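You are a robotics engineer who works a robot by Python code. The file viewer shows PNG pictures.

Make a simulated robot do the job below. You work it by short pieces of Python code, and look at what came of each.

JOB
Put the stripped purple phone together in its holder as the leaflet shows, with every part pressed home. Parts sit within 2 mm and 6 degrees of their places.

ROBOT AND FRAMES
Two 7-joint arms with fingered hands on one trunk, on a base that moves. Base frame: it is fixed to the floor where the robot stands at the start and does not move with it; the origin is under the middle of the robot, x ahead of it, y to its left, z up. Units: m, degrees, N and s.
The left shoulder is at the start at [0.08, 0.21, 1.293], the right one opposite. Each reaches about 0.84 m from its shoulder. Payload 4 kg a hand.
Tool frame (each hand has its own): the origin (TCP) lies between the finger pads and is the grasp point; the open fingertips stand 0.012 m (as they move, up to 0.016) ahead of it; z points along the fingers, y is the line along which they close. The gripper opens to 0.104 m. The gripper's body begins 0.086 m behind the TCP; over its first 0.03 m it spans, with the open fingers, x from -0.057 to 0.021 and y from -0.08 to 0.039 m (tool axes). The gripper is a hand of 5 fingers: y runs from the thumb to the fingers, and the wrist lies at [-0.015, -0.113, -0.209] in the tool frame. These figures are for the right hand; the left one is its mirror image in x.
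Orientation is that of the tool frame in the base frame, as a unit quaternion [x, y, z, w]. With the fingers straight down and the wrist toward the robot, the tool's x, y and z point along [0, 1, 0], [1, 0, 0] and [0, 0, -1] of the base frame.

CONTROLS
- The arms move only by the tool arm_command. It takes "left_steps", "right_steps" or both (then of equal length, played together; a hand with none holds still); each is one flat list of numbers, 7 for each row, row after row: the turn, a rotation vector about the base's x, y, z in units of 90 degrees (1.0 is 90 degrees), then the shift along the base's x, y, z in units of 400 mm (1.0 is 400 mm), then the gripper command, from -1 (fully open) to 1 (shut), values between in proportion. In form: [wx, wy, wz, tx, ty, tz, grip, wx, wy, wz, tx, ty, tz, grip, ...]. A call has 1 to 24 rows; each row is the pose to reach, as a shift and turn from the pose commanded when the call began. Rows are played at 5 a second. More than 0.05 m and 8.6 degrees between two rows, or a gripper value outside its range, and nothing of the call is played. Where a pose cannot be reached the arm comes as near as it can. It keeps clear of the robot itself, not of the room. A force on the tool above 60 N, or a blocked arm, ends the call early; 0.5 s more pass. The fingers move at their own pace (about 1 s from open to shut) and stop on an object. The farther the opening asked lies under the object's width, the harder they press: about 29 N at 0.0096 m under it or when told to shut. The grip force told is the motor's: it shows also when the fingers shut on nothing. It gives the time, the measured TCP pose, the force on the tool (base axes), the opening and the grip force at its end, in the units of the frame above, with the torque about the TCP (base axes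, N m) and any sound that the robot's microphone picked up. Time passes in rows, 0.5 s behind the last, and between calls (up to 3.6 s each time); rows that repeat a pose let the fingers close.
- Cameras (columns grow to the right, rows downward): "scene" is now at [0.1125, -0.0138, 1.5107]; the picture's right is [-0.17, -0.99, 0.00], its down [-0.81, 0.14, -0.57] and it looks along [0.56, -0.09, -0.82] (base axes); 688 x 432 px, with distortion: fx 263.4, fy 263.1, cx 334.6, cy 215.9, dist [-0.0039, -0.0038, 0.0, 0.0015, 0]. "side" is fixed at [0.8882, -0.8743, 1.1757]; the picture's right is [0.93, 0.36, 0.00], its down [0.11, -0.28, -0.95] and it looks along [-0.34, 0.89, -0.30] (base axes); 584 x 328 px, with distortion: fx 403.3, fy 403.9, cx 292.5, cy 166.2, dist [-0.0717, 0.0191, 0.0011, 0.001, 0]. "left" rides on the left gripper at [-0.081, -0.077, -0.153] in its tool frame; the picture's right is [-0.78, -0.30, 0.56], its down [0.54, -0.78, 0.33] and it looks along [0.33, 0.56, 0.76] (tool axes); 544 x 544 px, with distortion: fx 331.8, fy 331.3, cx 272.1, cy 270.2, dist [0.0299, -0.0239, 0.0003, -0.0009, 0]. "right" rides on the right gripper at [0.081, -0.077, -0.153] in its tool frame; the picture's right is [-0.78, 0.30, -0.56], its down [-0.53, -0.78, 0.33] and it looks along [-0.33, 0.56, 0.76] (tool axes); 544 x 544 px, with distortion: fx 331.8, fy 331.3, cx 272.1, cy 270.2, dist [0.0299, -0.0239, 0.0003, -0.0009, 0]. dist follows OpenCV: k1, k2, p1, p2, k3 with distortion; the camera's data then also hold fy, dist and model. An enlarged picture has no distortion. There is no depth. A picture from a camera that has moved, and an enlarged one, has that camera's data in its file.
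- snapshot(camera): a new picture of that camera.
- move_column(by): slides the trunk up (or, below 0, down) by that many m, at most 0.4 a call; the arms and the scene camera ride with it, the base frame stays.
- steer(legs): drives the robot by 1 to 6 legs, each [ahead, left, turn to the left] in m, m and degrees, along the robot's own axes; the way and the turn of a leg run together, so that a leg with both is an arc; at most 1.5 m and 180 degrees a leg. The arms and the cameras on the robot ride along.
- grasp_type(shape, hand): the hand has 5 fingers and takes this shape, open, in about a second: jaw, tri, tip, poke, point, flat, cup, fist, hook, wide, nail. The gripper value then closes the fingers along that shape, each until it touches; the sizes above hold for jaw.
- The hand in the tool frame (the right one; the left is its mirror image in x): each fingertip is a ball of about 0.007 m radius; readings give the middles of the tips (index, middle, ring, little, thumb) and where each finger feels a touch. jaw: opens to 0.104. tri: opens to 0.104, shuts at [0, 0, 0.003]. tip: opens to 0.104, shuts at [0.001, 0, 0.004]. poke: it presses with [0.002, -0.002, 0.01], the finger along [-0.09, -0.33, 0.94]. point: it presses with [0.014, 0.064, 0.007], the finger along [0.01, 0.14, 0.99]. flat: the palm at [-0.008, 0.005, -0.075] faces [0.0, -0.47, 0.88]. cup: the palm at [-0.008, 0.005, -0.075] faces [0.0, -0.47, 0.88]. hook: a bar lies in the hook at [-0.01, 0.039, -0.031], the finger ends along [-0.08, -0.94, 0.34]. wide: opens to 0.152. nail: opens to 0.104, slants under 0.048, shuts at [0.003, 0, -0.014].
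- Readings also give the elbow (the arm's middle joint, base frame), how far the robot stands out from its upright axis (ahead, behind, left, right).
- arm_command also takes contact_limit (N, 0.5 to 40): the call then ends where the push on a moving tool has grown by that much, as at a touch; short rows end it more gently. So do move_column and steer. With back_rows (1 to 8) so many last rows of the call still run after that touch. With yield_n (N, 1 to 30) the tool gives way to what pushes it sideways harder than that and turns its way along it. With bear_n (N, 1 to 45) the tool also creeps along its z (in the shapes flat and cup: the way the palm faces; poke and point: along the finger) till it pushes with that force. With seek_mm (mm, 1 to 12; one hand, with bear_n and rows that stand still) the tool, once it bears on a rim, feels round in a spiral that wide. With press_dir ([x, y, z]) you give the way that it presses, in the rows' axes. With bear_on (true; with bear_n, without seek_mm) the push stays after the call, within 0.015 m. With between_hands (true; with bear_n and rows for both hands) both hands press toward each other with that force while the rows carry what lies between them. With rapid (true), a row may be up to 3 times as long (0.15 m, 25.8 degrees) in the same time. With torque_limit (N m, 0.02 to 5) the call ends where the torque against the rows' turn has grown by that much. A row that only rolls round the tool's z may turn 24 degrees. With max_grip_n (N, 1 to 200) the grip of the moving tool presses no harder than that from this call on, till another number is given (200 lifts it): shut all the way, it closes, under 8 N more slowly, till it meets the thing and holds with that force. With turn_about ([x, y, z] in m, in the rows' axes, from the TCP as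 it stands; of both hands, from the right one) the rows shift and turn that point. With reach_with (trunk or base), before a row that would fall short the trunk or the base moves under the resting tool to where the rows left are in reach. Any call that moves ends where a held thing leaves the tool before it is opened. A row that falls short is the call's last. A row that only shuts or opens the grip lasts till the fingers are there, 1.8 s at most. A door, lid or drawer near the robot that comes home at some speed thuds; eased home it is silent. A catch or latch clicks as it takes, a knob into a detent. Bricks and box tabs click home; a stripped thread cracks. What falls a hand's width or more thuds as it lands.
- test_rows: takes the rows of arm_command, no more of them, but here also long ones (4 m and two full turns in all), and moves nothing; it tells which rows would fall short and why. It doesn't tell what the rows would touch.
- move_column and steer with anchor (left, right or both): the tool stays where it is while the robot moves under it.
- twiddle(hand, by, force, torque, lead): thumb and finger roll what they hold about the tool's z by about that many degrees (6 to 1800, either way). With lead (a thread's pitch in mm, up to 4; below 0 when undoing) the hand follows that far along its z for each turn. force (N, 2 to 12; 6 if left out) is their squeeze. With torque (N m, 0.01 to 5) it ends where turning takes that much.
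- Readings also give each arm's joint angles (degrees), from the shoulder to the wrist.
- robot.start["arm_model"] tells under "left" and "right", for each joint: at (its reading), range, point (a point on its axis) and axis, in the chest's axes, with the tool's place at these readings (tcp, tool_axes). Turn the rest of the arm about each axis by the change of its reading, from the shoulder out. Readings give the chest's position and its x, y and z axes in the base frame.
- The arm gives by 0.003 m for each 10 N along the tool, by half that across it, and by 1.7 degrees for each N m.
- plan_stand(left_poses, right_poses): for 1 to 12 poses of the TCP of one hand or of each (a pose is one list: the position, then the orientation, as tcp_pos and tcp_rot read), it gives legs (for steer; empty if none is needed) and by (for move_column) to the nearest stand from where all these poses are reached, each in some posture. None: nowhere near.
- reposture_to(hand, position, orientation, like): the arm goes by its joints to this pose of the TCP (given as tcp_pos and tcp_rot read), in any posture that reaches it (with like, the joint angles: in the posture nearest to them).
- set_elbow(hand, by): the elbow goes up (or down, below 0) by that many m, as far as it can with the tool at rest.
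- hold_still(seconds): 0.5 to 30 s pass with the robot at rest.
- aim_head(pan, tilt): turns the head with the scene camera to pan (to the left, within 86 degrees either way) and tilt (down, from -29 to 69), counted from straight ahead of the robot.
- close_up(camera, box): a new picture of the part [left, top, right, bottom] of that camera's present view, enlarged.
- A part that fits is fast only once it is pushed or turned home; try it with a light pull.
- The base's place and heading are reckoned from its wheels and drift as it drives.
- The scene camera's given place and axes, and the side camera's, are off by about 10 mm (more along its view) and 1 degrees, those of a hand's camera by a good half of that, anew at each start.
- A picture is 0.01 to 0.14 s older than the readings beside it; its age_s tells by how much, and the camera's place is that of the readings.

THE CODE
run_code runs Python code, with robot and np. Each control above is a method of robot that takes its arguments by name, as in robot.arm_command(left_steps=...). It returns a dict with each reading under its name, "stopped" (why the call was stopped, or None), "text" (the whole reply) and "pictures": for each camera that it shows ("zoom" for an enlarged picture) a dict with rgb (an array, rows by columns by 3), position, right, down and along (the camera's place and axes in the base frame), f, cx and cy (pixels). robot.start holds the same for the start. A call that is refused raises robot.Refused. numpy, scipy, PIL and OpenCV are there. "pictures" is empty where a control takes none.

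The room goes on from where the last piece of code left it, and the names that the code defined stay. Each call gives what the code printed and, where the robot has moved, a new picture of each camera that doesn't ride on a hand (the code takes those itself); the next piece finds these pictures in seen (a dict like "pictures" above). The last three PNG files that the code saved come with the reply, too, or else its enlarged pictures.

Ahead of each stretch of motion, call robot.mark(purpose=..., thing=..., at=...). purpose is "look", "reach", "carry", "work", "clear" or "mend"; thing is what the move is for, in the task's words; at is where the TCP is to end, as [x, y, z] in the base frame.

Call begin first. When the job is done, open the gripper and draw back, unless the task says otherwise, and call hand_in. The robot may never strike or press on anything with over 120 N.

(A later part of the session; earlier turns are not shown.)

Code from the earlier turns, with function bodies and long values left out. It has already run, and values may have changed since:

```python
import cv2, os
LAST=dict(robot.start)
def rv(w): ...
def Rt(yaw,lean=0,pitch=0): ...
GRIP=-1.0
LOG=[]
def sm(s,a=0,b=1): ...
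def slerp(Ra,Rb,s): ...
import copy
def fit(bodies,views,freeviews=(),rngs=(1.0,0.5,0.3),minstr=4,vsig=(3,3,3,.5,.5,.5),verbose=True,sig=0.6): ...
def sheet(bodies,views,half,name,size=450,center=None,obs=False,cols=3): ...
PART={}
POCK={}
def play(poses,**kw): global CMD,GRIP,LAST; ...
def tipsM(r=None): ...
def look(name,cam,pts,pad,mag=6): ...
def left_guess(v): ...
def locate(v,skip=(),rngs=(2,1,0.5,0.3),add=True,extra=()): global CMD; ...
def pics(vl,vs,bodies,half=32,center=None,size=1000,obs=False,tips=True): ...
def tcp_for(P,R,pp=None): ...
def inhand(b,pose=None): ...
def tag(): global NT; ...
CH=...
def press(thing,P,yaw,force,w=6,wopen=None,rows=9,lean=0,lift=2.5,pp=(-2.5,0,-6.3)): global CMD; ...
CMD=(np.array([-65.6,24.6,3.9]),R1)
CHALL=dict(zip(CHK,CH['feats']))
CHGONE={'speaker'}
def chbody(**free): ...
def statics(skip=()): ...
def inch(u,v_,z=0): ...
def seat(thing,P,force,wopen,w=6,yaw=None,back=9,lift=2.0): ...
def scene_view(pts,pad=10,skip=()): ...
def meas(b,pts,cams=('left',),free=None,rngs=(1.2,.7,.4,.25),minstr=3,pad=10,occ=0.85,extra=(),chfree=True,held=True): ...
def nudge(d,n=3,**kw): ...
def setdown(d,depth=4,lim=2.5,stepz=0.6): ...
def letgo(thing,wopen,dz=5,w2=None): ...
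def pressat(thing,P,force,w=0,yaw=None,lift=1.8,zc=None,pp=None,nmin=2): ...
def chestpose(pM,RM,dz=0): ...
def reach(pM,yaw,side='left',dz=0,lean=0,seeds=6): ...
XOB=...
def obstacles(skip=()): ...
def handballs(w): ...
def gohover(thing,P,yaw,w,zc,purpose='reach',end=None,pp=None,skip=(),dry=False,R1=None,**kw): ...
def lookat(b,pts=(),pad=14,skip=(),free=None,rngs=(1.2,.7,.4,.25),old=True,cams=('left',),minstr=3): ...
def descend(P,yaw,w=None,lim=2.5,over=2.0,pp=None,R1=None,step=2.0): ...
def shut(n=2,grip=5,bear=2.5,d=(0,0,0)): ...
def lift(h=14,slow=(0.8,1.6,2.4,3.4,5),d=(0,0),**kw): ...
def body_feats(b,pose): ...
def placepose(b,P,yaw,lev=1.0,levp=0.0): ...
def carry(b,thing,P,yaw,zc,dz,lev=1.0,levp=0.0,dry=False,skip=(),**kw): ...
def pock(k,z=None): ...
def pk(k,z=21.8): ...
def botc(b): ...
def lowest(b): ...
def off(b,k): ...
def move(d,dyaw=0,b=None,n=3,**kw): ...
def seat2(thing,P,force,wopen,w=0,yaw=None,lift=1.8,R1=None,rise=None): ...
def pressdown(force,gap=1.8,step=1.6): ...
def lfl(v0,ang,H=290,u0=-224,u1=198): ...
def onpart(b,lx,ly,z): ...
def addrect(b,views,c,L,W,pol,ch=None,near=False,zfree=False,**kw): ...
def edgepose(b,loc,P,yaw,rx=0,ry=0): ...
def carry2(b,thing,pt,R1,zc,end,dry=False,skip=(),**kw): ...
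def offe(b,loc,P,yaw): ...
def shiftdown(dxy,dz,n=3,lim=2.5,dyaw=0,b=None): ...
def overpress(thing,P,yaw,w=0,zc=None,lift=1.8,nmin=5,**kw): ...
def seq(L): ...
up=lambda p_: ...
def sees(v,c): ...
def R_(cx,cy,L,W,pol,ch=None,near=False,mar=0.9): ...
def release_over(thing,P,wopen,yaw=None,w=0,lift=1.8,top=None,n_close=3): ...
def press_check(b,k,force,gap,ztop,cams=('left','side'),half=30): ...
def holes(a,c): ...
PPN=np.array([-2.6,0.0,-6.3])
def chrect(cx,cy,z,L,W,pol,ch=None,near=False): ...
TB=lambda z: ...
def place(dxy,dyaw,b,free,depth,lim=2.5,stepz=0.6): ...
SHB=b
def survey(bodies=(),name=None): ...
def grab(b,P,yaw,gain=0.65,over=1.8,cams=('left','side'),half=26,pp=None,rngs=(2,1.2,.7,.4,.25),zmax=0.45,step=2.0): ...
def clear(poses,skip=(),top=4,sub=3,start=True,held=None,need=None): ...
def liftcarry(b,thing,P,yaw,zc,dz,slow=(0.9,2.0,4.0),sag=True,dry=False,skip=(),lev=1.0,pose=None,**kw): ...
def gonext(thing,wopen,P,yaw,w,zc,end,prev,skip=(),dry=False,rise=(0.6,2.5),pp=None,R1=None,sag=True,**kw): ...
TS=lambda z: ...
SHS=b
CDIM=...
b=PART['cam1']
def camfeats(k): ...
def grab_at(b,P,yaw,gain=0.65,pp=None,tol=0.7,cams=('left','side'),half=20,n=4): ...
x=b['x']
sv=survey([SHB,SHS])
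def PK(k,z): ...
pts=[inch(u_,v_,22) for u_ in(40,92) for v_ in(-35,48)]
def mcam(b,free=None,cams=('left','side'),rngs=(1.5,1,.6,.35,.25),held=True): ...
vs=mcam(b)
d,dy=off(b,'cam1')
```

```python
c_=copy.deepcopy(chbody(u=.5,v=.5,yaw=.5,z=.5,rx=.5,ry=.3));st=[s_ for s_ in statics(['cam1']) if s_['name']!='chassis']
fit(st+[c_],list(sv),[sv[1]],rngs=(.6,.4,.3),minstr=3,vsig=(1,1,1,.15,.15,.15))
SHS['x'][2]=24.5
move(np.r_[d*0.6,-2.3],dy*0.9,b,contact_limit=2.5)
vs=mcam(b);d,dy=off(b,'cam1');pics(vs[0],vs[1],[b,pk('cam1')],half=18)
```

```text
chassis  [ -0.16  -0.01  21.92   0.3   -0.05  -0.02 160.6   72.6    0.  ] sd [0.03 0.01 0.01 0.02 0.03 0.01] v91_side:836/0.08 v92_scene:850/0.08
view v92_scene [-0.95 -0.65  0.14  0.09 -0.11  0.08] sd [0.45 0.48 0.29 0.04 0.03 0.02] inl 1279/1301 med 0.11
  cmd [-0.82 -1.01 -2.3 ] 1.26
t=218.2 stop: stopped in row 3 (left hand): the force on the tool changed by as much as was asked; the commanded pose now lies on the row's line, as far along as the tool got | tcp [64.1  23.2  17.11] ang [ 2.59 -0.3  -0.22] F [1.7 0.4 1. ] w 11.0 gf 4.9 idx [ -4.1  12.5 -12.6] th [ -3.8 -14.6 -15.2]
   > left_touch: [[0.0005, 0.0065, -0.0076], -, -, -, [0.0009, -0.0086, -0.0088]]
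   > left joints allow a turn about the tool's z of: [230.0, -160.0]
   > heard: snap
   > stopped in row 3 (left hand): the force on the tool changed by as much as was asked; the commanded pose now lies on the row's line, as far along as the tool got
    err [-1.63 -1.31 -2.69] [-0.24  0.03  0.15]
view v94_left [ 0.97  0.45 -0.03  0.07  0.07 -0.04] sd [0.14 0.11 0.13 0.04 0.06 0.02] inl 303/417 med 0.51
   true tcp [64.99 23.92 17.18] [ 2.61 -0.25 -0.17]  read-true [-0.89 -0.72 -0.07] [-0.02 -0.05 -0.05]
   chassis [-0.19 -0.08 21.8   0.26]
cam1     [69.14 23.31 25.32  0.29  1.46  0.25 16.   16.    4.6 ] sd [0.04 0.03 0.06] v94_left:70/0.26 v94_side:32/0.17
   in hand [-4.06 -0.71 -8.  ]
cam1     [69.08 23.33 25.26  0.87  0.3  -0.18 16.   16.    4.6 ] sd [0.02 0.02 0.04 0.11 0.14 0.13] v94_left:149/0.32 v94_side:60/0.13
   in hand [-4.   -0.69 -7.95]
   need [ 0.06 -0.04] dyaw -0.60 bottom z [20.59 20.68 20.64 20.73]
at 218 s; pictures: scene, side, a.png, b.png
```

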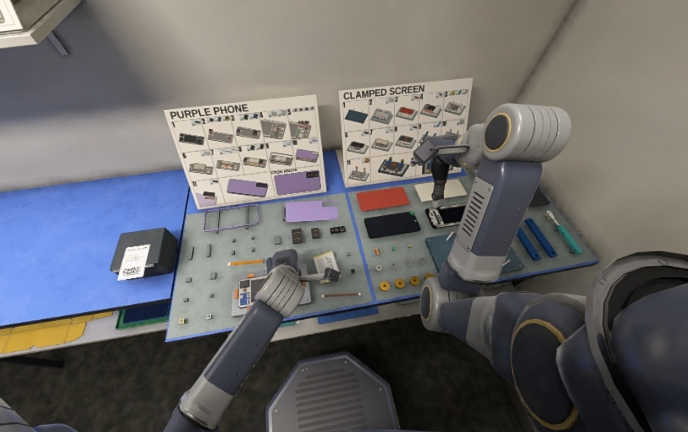

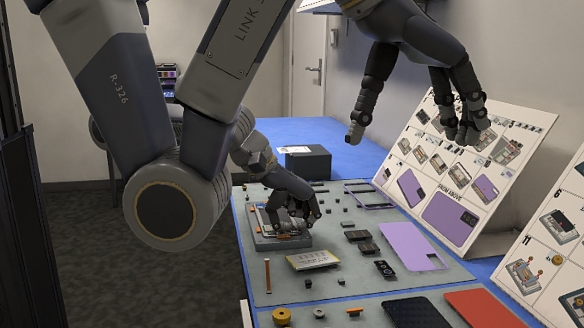

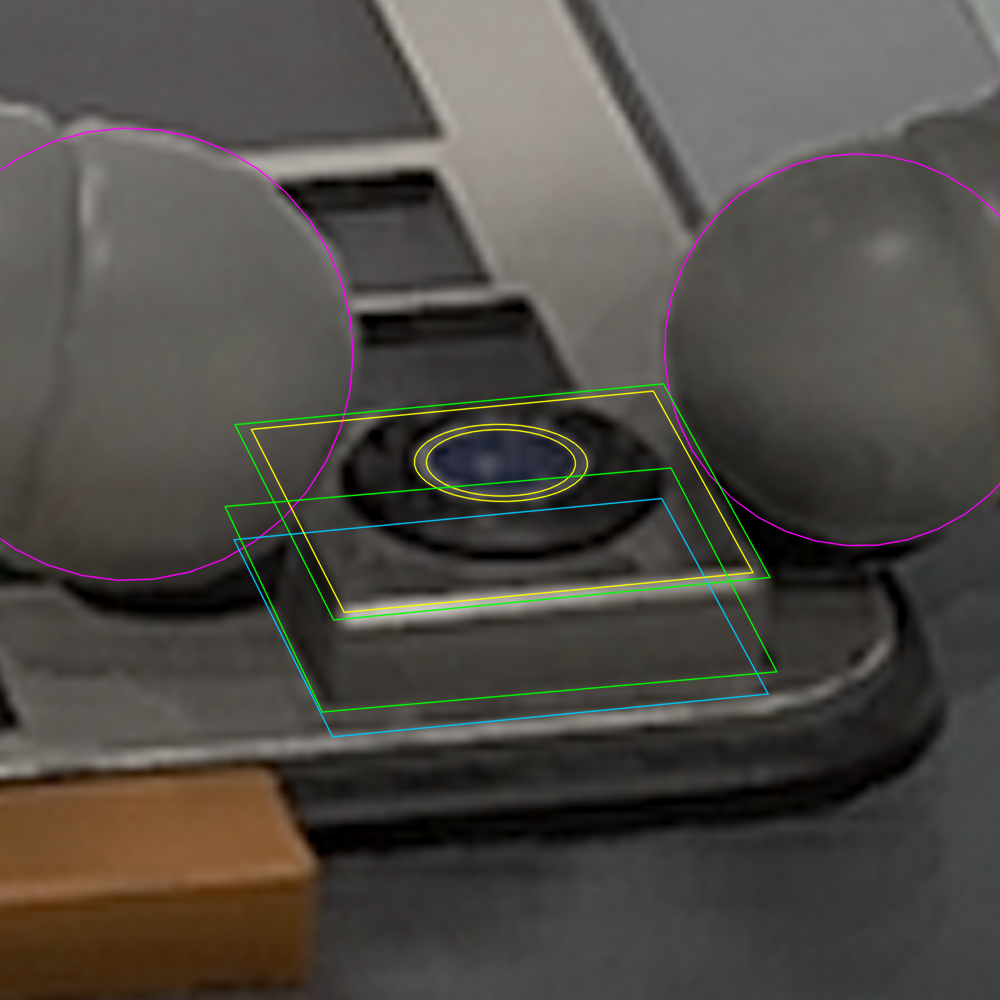

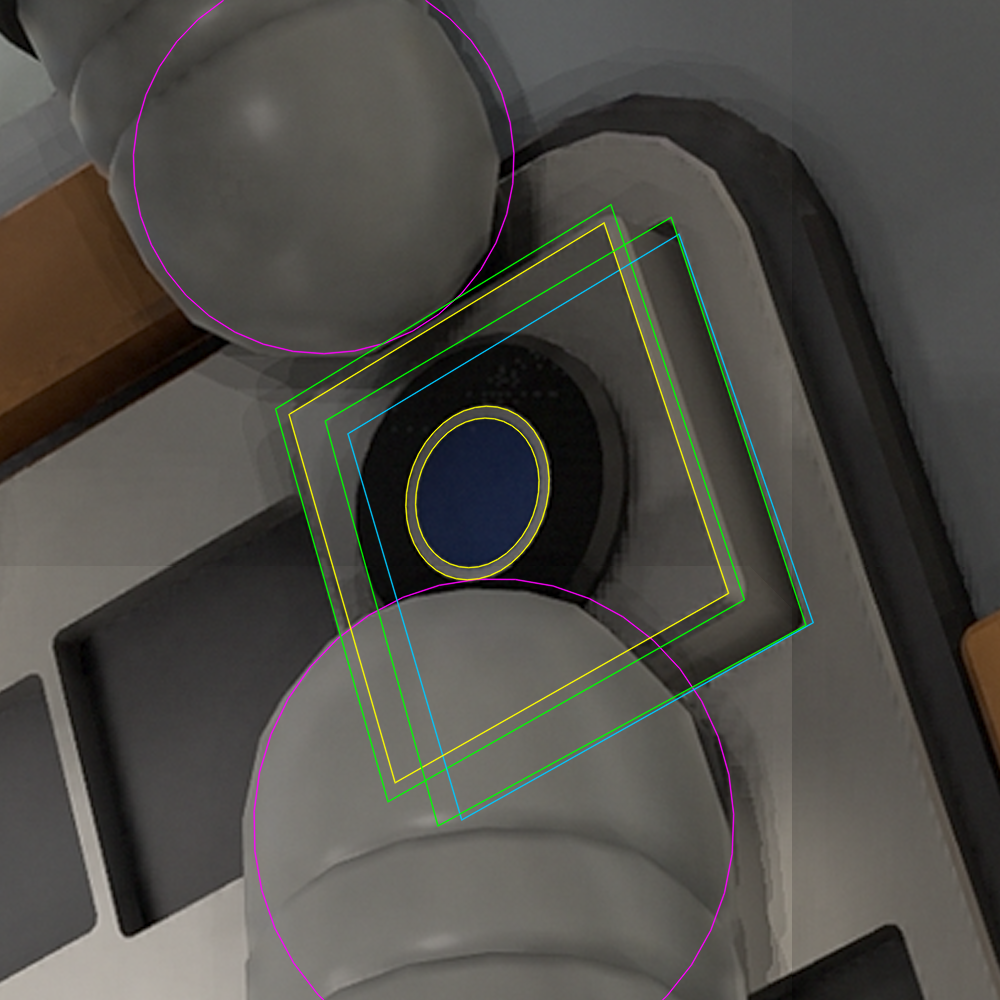

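```python
for ps_,r_,kw_ in LOG:
    if 'heard' in r_['text']: print(r_['time'],[l for l in r_['text'].split('\n') if 'heard' in l])
CH['x'][2]=21.85
CHGONE.add('cam1');XOB['cam1P']=(69.1,23.3,0,16,16,0,25.3);XOB['cam1L']=(69.1,23.3,0,11,11,0,26.8);CAM1=b
b=PART['cam2'];x=b['x'];b['feats']=camfeats('cam2')
ps=gonext('gold camera',17,onpart(b,0,0,16.5),1,15,38,onpart(b,0,0,9.8),'big camera',dry=True,a=0.08,b=0.95,up=0.2,dn=0.7,nmin=12)
seq([((69,23,45),0),((-222,-42,45),1),((-222,-42,9),1),((53,23,45),1),((53,23,23),1),((-157,-42,45),1),((-157,-42,9),1),((73,-1,45),1),((73,-1,23),1),((223,13,45),1),((223,13,9),1),((40,23,45),1),((40,23,23),1),((152,35,45),-80),((152,35,9),-80),((-8,0,45),0),((-8,0,23),0)])
print(LAST['left_joint angles'])
```

```text
155.8 ['heard: snap']
172.6 ['heard: snap']
188.2 ['heard: snap']
202.0 ['heard: snap']
218.2 ['heard: snap']
  clear: cam2 7.2(idx@11.0), rest_cam2 12.2(idx@11.0), cam1L 16.9(idx@0.0), cam1P 17.5(idx@0.0), shSP 18.0(thumb@0.0)  n=12
every row is in reach
left fingertips at the last pose, as now bent (base frame): [[0.436, 0.002, 0.826], [0.416, 0.004, 0.869], [0.406, 0.016, 0.877], [0.398, 0.025, 0.882], [0.414, -0.012, 0.828]]
every row is in reach
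[-34.9, -5.6, -5.1, 97.8, -27.0, -65.9, 48.6]
at 218 s; pictures: scene, side
```

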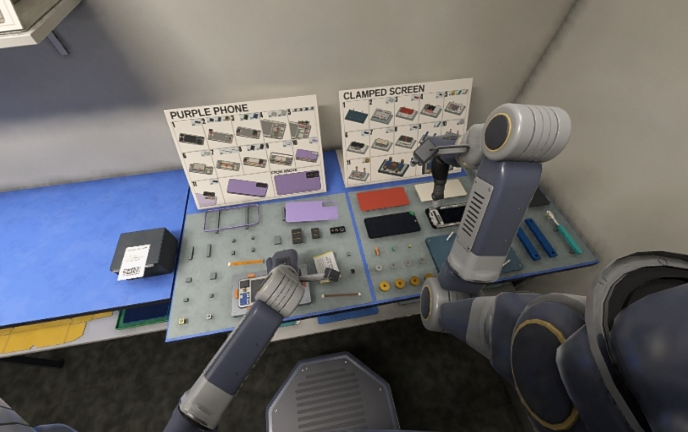

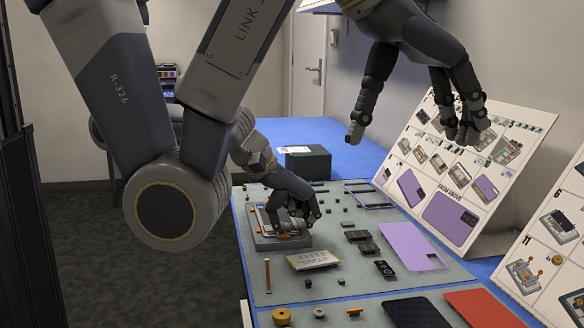

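```python
gonext('gold camera',17,onpart(b,0,0,16.5),1,15,38,onpart(b,0,0,9.8),'big camera',a=0.08,b=0.95,up=0.2,dn=0.7,nmin=12)
print(LAST['left_joint angles'])
pts=[[-157,13,7],[-157,-42,12],[-100,-40,18],[-88,0,22]]
vs=lookat(b,pts,cams=('left','side'),free=dict(u=.3,v=.3,z=.2,yaw=1),rngs=(.6,.35,.25),minstr=1.5);inhand(b);pics(vs[0],vs[1],[b],half=22)
sv=survey([CAM1])
```

```text
clear: cam2 7.2(idx@11.0), rest_cam2 12.2(idx@11.0), cam1L 16.9(idx@0.0), cam1P 17.5(idx@0.0), shSP 18.0(thumb@0.0)  n=12
t=222.4 stop: None | tcp [-224.37  -42.3     9.78] ang [1.05 0.02 0.14] F [0.4 0.2 0. ] w 16.1 gf 0.1 idx [ -3.5  15.4 -13.6] th [ -2.6 -15.9 -15.3]
   > left joints allow a turn about the tool's z of: [140.0, -130.0]
    err [ 0.19 -0.18 -0.42] [0.14 0.02 0.05]
[-36.9, -40.9, 42.1, 107.4, 29.4, -39.2, -4.1]
view v95_left [ 0.73 -0.17  0.56  0.02  0.14  0.09] sd [0.06 0.03 0.03 0.01 0.02 0.01] inl 443/590 med 0.55
   true tcp [-224.12  -42.21   10.69] [1.12 0.15 0.14]  read-true [-0.25 -0.09 -0.91] [-0.06 -0.13  0.01]
cam2     [-221.89  -42.13   11.75    0.19    0.      0.     12.     12.      4.6 ] sd [0.03 0.03 0.05 0.22] v95_left:100/0.57 v95_side:53/0.17
   in hand [-2.23  0.04 -1.07]
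view v97_scene [-0.16 -0.72  0.12 -0.   -0.    0.12] sd [0.42 0.46 0.29 0.04 0.03 0.02] inl 1153/1225 med 0.15
chassis  [ -0.27  -0.29  21.85   0.11   0.     0.   160.6   72.6    0.  ] sd [0.01 0.01 0.01] v96_side:733/0.33 v97_scene:770/0.27
cam1     [69.39 23.42 24.69  0.44 -0.22 -1.27 16.   16.    4.6 ] sd [0.06 0.09 0.1  0.57 0.53 0.7 ] v96_side:35/0.12 v97_scene:61/0.19
   in chassis [69.7  23.58 24.69] 0.33
at 222 s; pictures: scene, side, a.png, b.png
```

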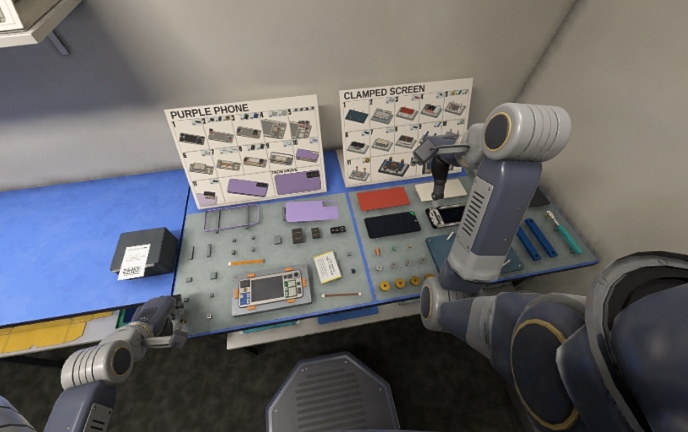

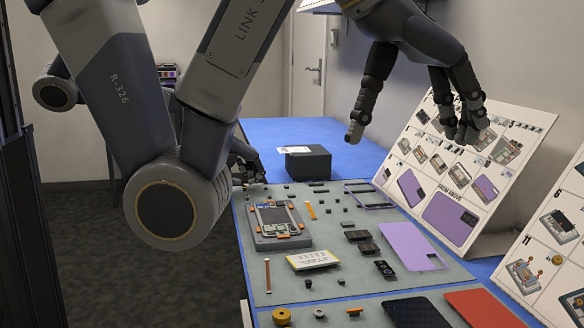

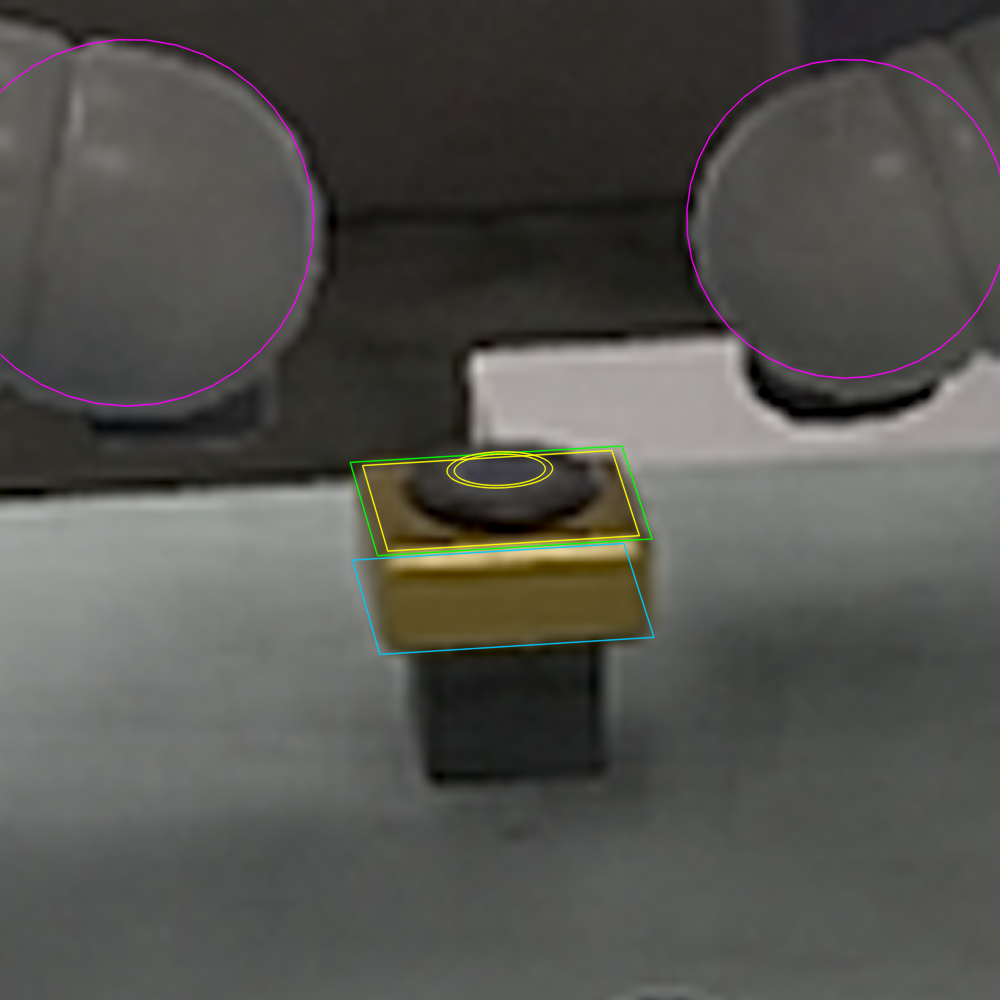

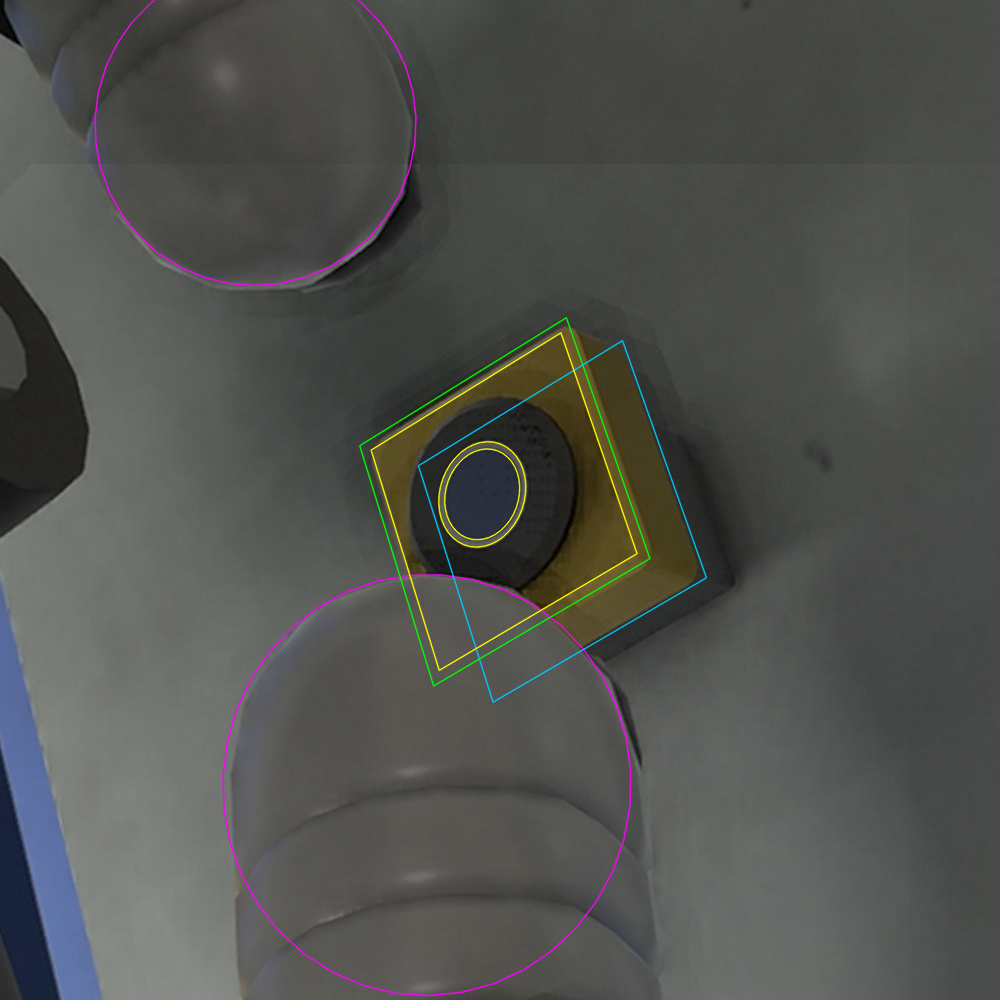

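```python
def survey(bodies=(),views=None,rngs=(.8,.5,.3)):
    if views is None:
        box=[inch(u_,v_,22) for u_ in(-85,85) for v_ in(-42,42)];vsd=look(tag()+'_side','side',box,6);vsc=scene_view(box,8)
    else: vsd,vsc=views
    st=[s_ for s_ in statics() if s_['name']!='chassis']
    fit(st+[chbody(u=.7,v=.7,yaw=.6)],[vsd,vsc],[vsc],rngs=(1.2,.8,.5,.3),minstr=3,vsig=(1,1,1,.15,.15,.15))
    for bb in bodies:
        bb['free']=dict(u=.5,v=.5,z=.7,yaw=1,rx=1,ry=1);fit([bb],[vsd,vsc],rngs=rngs,minstr=3)
        x_=np.array(bb['x']);print('   in chassis',np.round(rv([0,0,-CH['x'][3]])@(x_[:3]-[CH['x'][0],CH['x'][1],0]),2),round(x_[3]-CH['x'][3],2))
    return vsd,vsc
CAM1['x'][:6]=list(PK('cam1',25.3))+[0.5,0,0];SHS['x'][:6]=list(inch(55,1,24.5))+[0.5,0,0]
sv=survey([CAM1,SHS,SHB],sv);sheet([CAM1],list(sv),22,'c.png',size=700)
x=b['x'];vs=grab_at(b,onpart(b,0,0,9.9),1.1,pp=PPN+[0,-0.8,0],gain=0.8)
```

```text
chassis  [ -0.42  -0.41  21.85   0.01   0.     0.   160.6   72.6    0.  ] sd [0.02 0.01 0.01] v96_side:738/0.10 v97_scene:774/0.08
view v97_scene [-0.2  -0.54 -0.48 -0.    0.07 -0.19] sd [0.44 0.47 0.29 0.04 0.03 0.02] inl 1210/1225 med 0.12
cam1     [69.34 22.8  24.81  0.23 -0.33 -0.09 16.   16.    4.6 ] sd [0.06 0.08 0.1  0.57 0.54 0.72] v96_side:33/0.19 v97_scene:59/0.23
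   in chassis [69.77 23.2  24.81] 0.22
shS      [54.58  0.59 24.58  0.32 -0.15 -0.01 18.   14.    1.6 ] sd [0.06 0.05 0.05 0.42 0.54 0.43] v96_side:48/0.11 v97_scene:48/0.21
   in chassis [55.    0.99 24.58] 0.31
shB      [ 54.64 -20.39  24.61  -0.74  -0.1    0.    18.    22.     1.6 ] sd [0.06 0.04 0.05 0.37 0.39 0.43] v96_side:48/0.09 v97_scene:48/0.22
   in chassis [ 55.06 -19.99  24.61] -0.75
  cmd [-0.31  0.66 -7.09]
t=224.1 stop: None | tcp [-226.03  -41.55    3.88] ang [1.05 0.02 0.14] F [ 0.6 -0.3  0.6] w 16.1 gf 0.2 idx [ -3.5  15.4 -13.6] th [ -2.6 -15.9 -15.3]
   > left joints allow a turn about the tool's z of: [140.0, -130.0]
    err [-1.61 -0.    0.28] [ 0.14  0.02 -0.05]
view v98_left [ 1.98 -0.1  -0.25  0.    0.11  0.1 ] sd [0.07 0.04 0.05 0.02 0.02 0.01] inl 332/404 med 0.49
   true tcp [-224.6   -42.2     4.18] [1.12 0.17 0.12]  read-true [-1.44  0.65 -0.3 ] [-0.07 -0.15  0.02]
   nails off by [-0.08 -0.83  0.57]
t=225.6 stop: None | tcp [-223.93  -42.72    3.78] ang [1.05 0.02 0.14] F [-0.2 -0.2  1.1] w 5.4 gf 5.0 idx [ -2.3   8.7 -12.3] th [ -3.5 -13.2 -14.8]
   > left_touch: [[0.0001, 0.0043, -0.007], -, -, -, [0.0006, -0.0083, -0.0075]]
   > left joints allow a turn about the tool's z of: [140.0, -130.0]
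    err [ 0.67 -0.52  0.17] [ 0.03 -0.15 -0.07]
view v99_left [ 1.27  0.04  0.66 -0.06  0.18  0.13] sd [0.07 0.04 0.05 0.01 0.02 0.01] inl 328/387 med 0.49
   true tcp [-223.8   -42.7     4.02] [1.13 0.18 0.09]  read-true [-0.12 -0.02 -0.24] [-0.08 -0.17  0.06]
cam2     [-221.59  -44.53   11.7     3.11    0.      0.     12.     12.      4.6 ] sd [0.04 0.04 0.31 0.06] v99_left:58/0.48 v99_side:50/0.35
   in hand [-2.15 -1.86 -7.69]
at 226 s; pictures: scene, side, c.png, a.png, b.png
```

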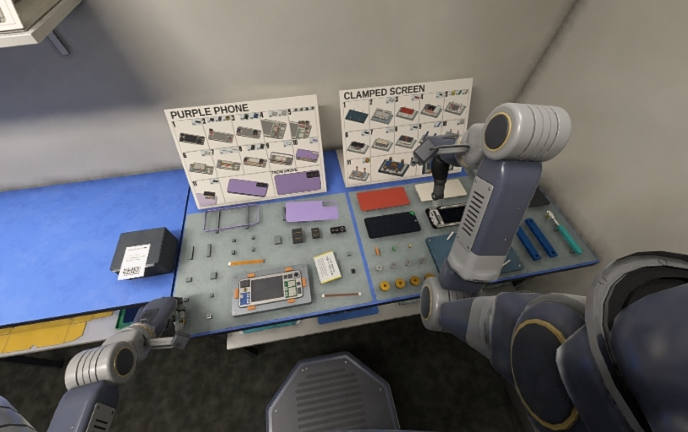

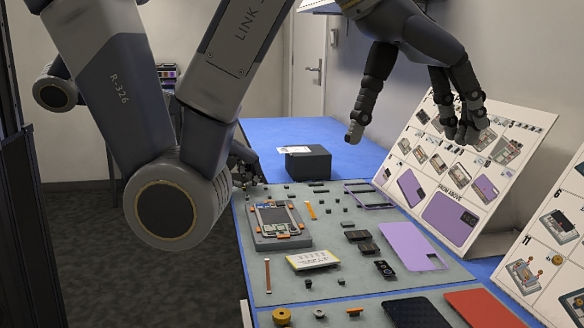

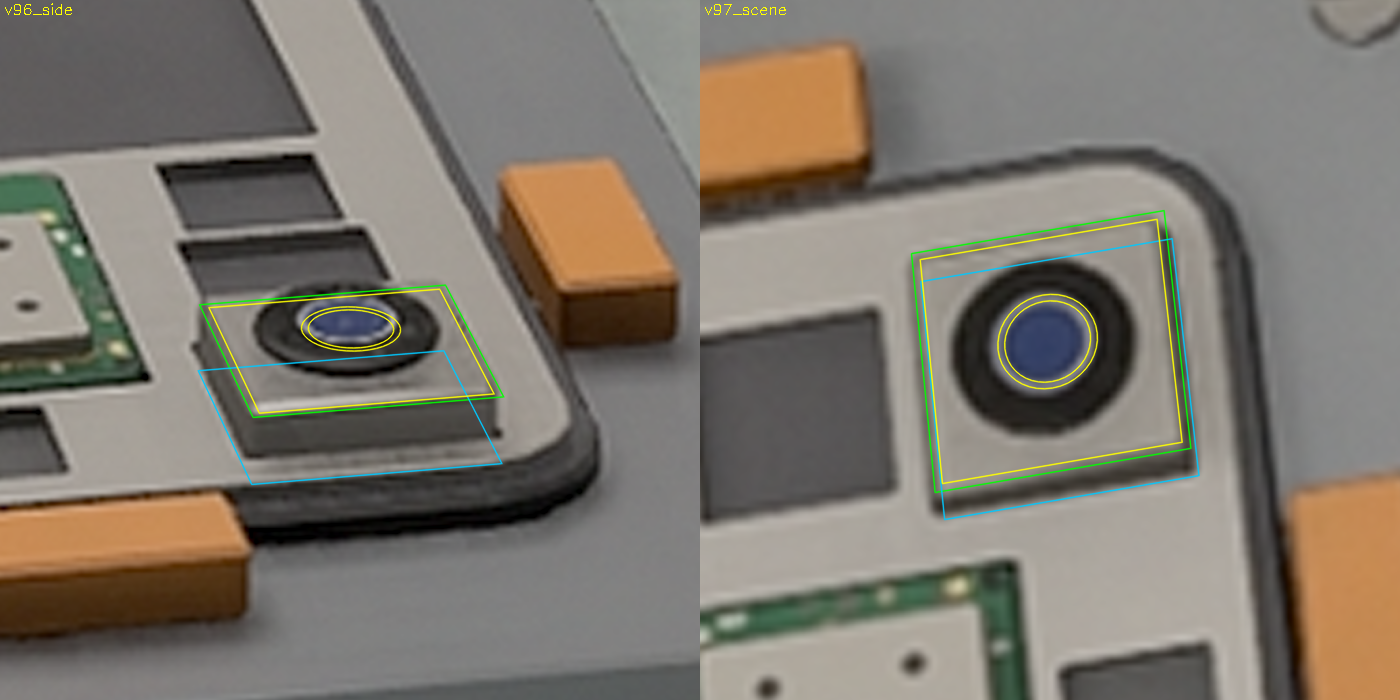

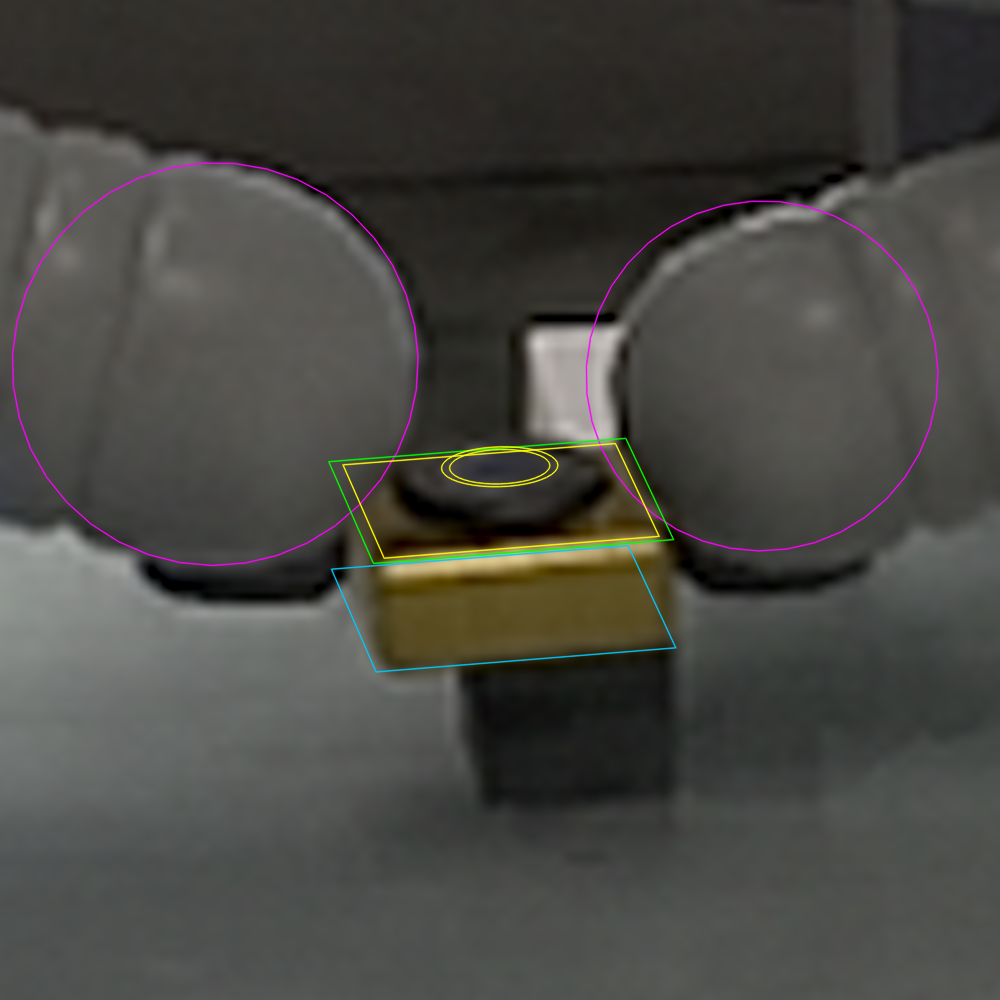

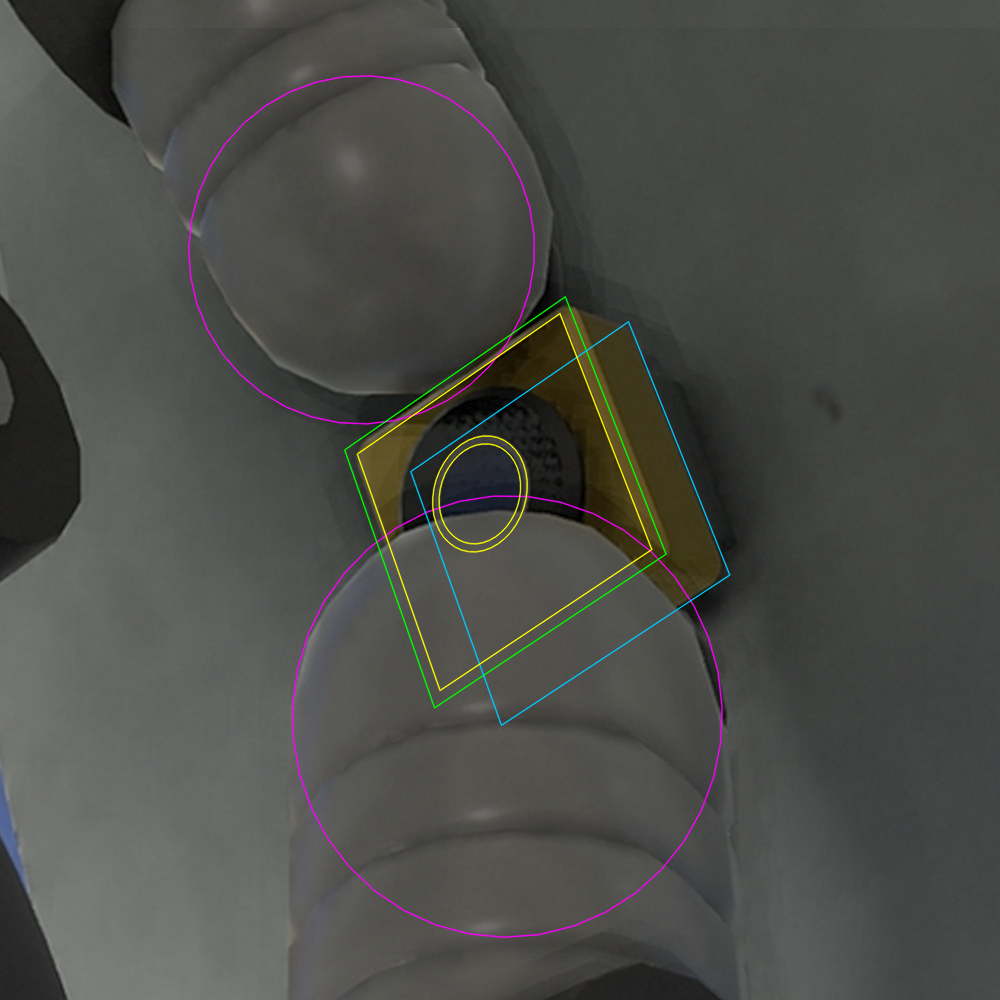

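```python
b['gone']=True;b['wgrip']=6
liftcarry(b,'gold camera',PK('cam2',25.3),CH['x'][3]+0.7,38,5.0,nmin=12,a=0.1,dn=0.75,lev=0,sag=False)
pts=[inch(u_,v_,22) for u_ in(30,92) for v_ in(-35,48)]
vs=mcam(b);d,dy=off(b,'cam2');pics(vs[0],vs[1],[b,pk('cam2')],half=18)
```

```text
to [50.45 24.56 22.61] [-1.3  0.   0. ]
  clear: cam1P 2.5(part@12.0), chassis 3.9(part@12.0), cam1L 5.0(part@12.0), shSP 5.2(thumb@12.0), shBP 6.4(thumb@12.0), mainP 6.4(part@12.0)  n=13
t=229.2 stop: None | tcp [50.54 24.33 20.7 ] ang [-1.15  0.01 -0.11] F [-0.1 -0.4 -0.2] w 5.4 gf 5.9 idx [ -2.3   8.7 -12.3] th [ -3.5 -13.2 -14.8]
   > left_touch: [[0.0014, 0.0045, -0.0065], -, -, -, [0.0018, -0.0074, -0.0069]]
   > left joints allow a turn about the tool's z of: [230.0, -170.0]
    err [ 0.08 -0.23 -1.91] [-0.11  0.01  0.12]
view v100_left [0.88 0.66 0.91 0.05 0.34 0.1 ] sd [0.13 0.1  0.09 0.03 0.05 0.02] inl 336/482 med 0.61
   true tcp [50.93 24.88 22.28] [-1.01  0.28 -0.04]  read-true [-0.39 -0.56 -1.58] [-0.14 -0.27 -0.07]
   chassis [-0.31 -0.42 21.85  0.02]
cam2     [53.25 22.9  29.61  0.99 -0.16  0.12 12.   12.    4.6 ] sd [0.04 0.04 0.06] v100_left:51/0.55 v100_side:32/0.10
   in hand [-2.21 -1.95 -7.33]
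cam2     [53.09 22.95 29.57 -0.4   0.55  3.32 12.   12.    4.6 ] sd [0.03 0.03 0.05 0.18 0.26 0.21] v100_left:110/0.40 v100_side:53/0.18
   in hand [-2.05 -1.91 -7.3 ]
   need [-0.16 -0.35] dyaw 0.42 bottom z [25.27 25.38 24.57 24.69]
at 229 s; pictures: scene, side, a.png, b.png
```

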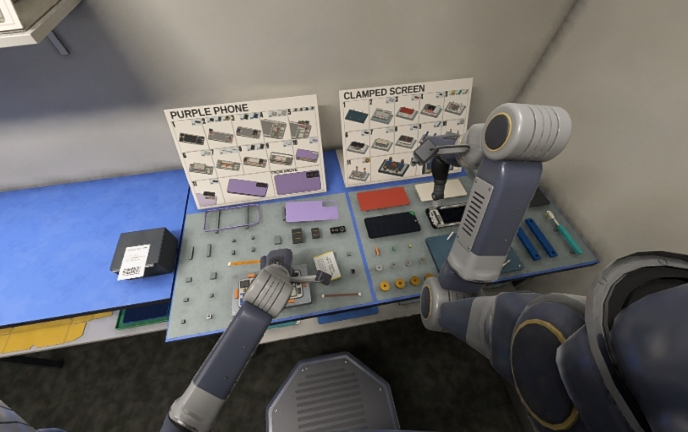

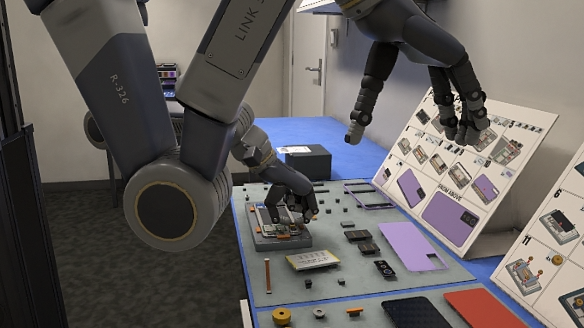

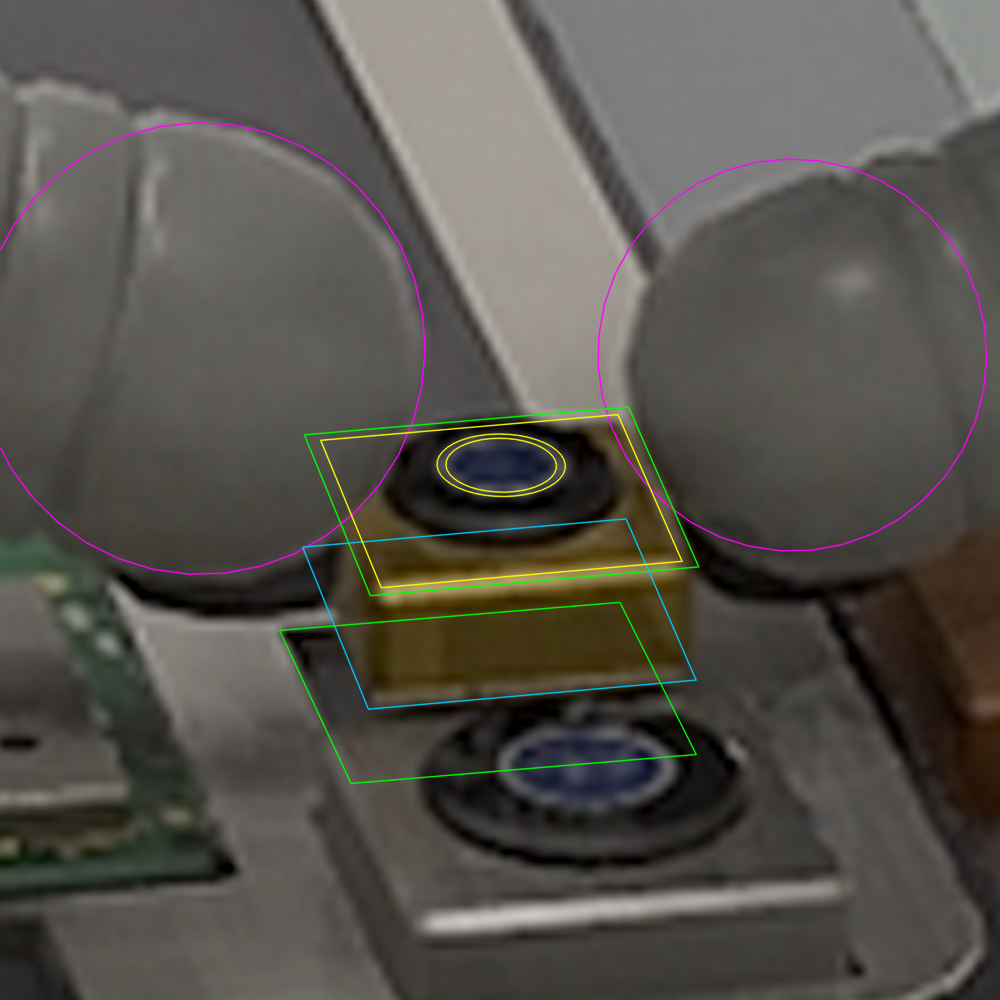

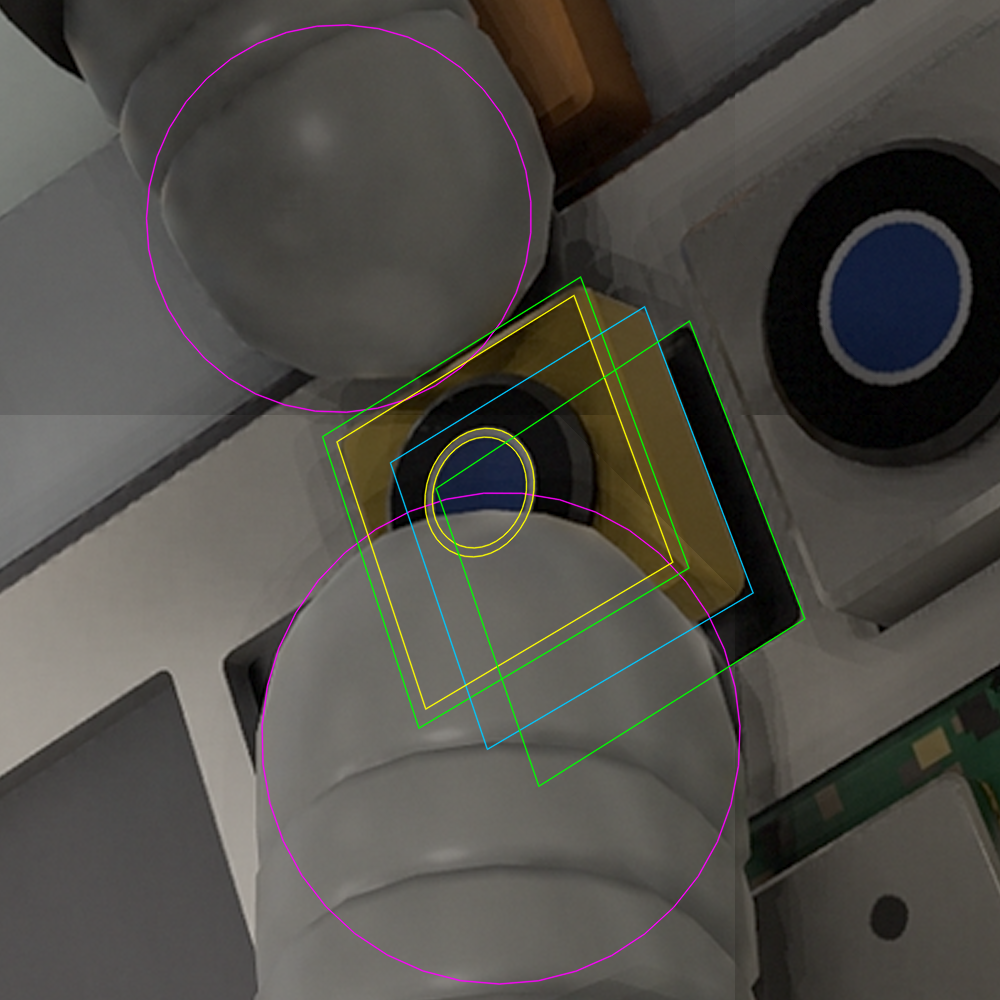

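```python
r=place(d*0.8,dy*0.5,b,1.0,6.0,lim=3)
vs=mcam(b);d,dy=off(b,'cam2');pics(vs[0],vs[1],[b,pk('cam2')],half=18)
```

```text
cmd [-0.13 -0.28] 0.21
t=232.5 stop: stopped in row 13 (left hand): the force on the tool changed by as much as was asked; the commanded pose now lies on the row's line, as far along as the tool got | tcp [49.29 24.8  17.9 ] ang [-1.15  0.01 -0.11] F [ 2.  -0.3 -0.2] w 5.7 gf 5.3 idx [ -2.3   8.7 -12.3] th [ -3.5 -13.2 -14.8]
   > left_touch: [[0.0009, 0.0038, -0.0069], -, -, -, [0.0008, -0.0081, -0.008]]
   > left joints allow a turn about the tool's z of: [230.0, -170.0]
   > heard: snap
   > stopped in row 13 (left hand): the force on the tool changed by as much as was asked; the commanded pose now lies on the row's line, as far along as the tool got
    err [-1.62  0.2   2.62] [-0.04 -0.29 -0.37]
view v101_left [ 1.    0.56 -0.34  0.01  0.23 -0.19] sd [0.14 0.12 0.12 0.04 0.06 0.02] inl 288/401 med 0.60
   true tcp [50.53 24.41 17.58] [-1.29  0.19 -0.19]  read-true [-1.24  0.39  0.31] [ 0.13 -0.18  0.08]
   chassis [-0.27 -0.04 21.85  0.29]
cam2     [52.56 23.18 25.23 -0.47  0.49  3.18 12.   12.    4.6 ] sd [0.04 0.04 0.08] v101_left:47/0.43 v101_side:32/0.36
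   in hand [-2.09 -1.82 -7.63]
cam2     [52.48 23.24 25.14 -0.56 -0.54  2.13 12.   12.    4.6 ] sd [0.03 0.03 0.06 0.18 0.26 0.22] v101_left:104/0.46 v101_side:42/0.39
   in hand [-2.01 -1.75 -7.55]
   need [0.29 0.07] dyaw 0.85 bottom z [20.83 20.71 20.38 20.27]
at 232 s; pictures: scene, side, a.png, b.png
```

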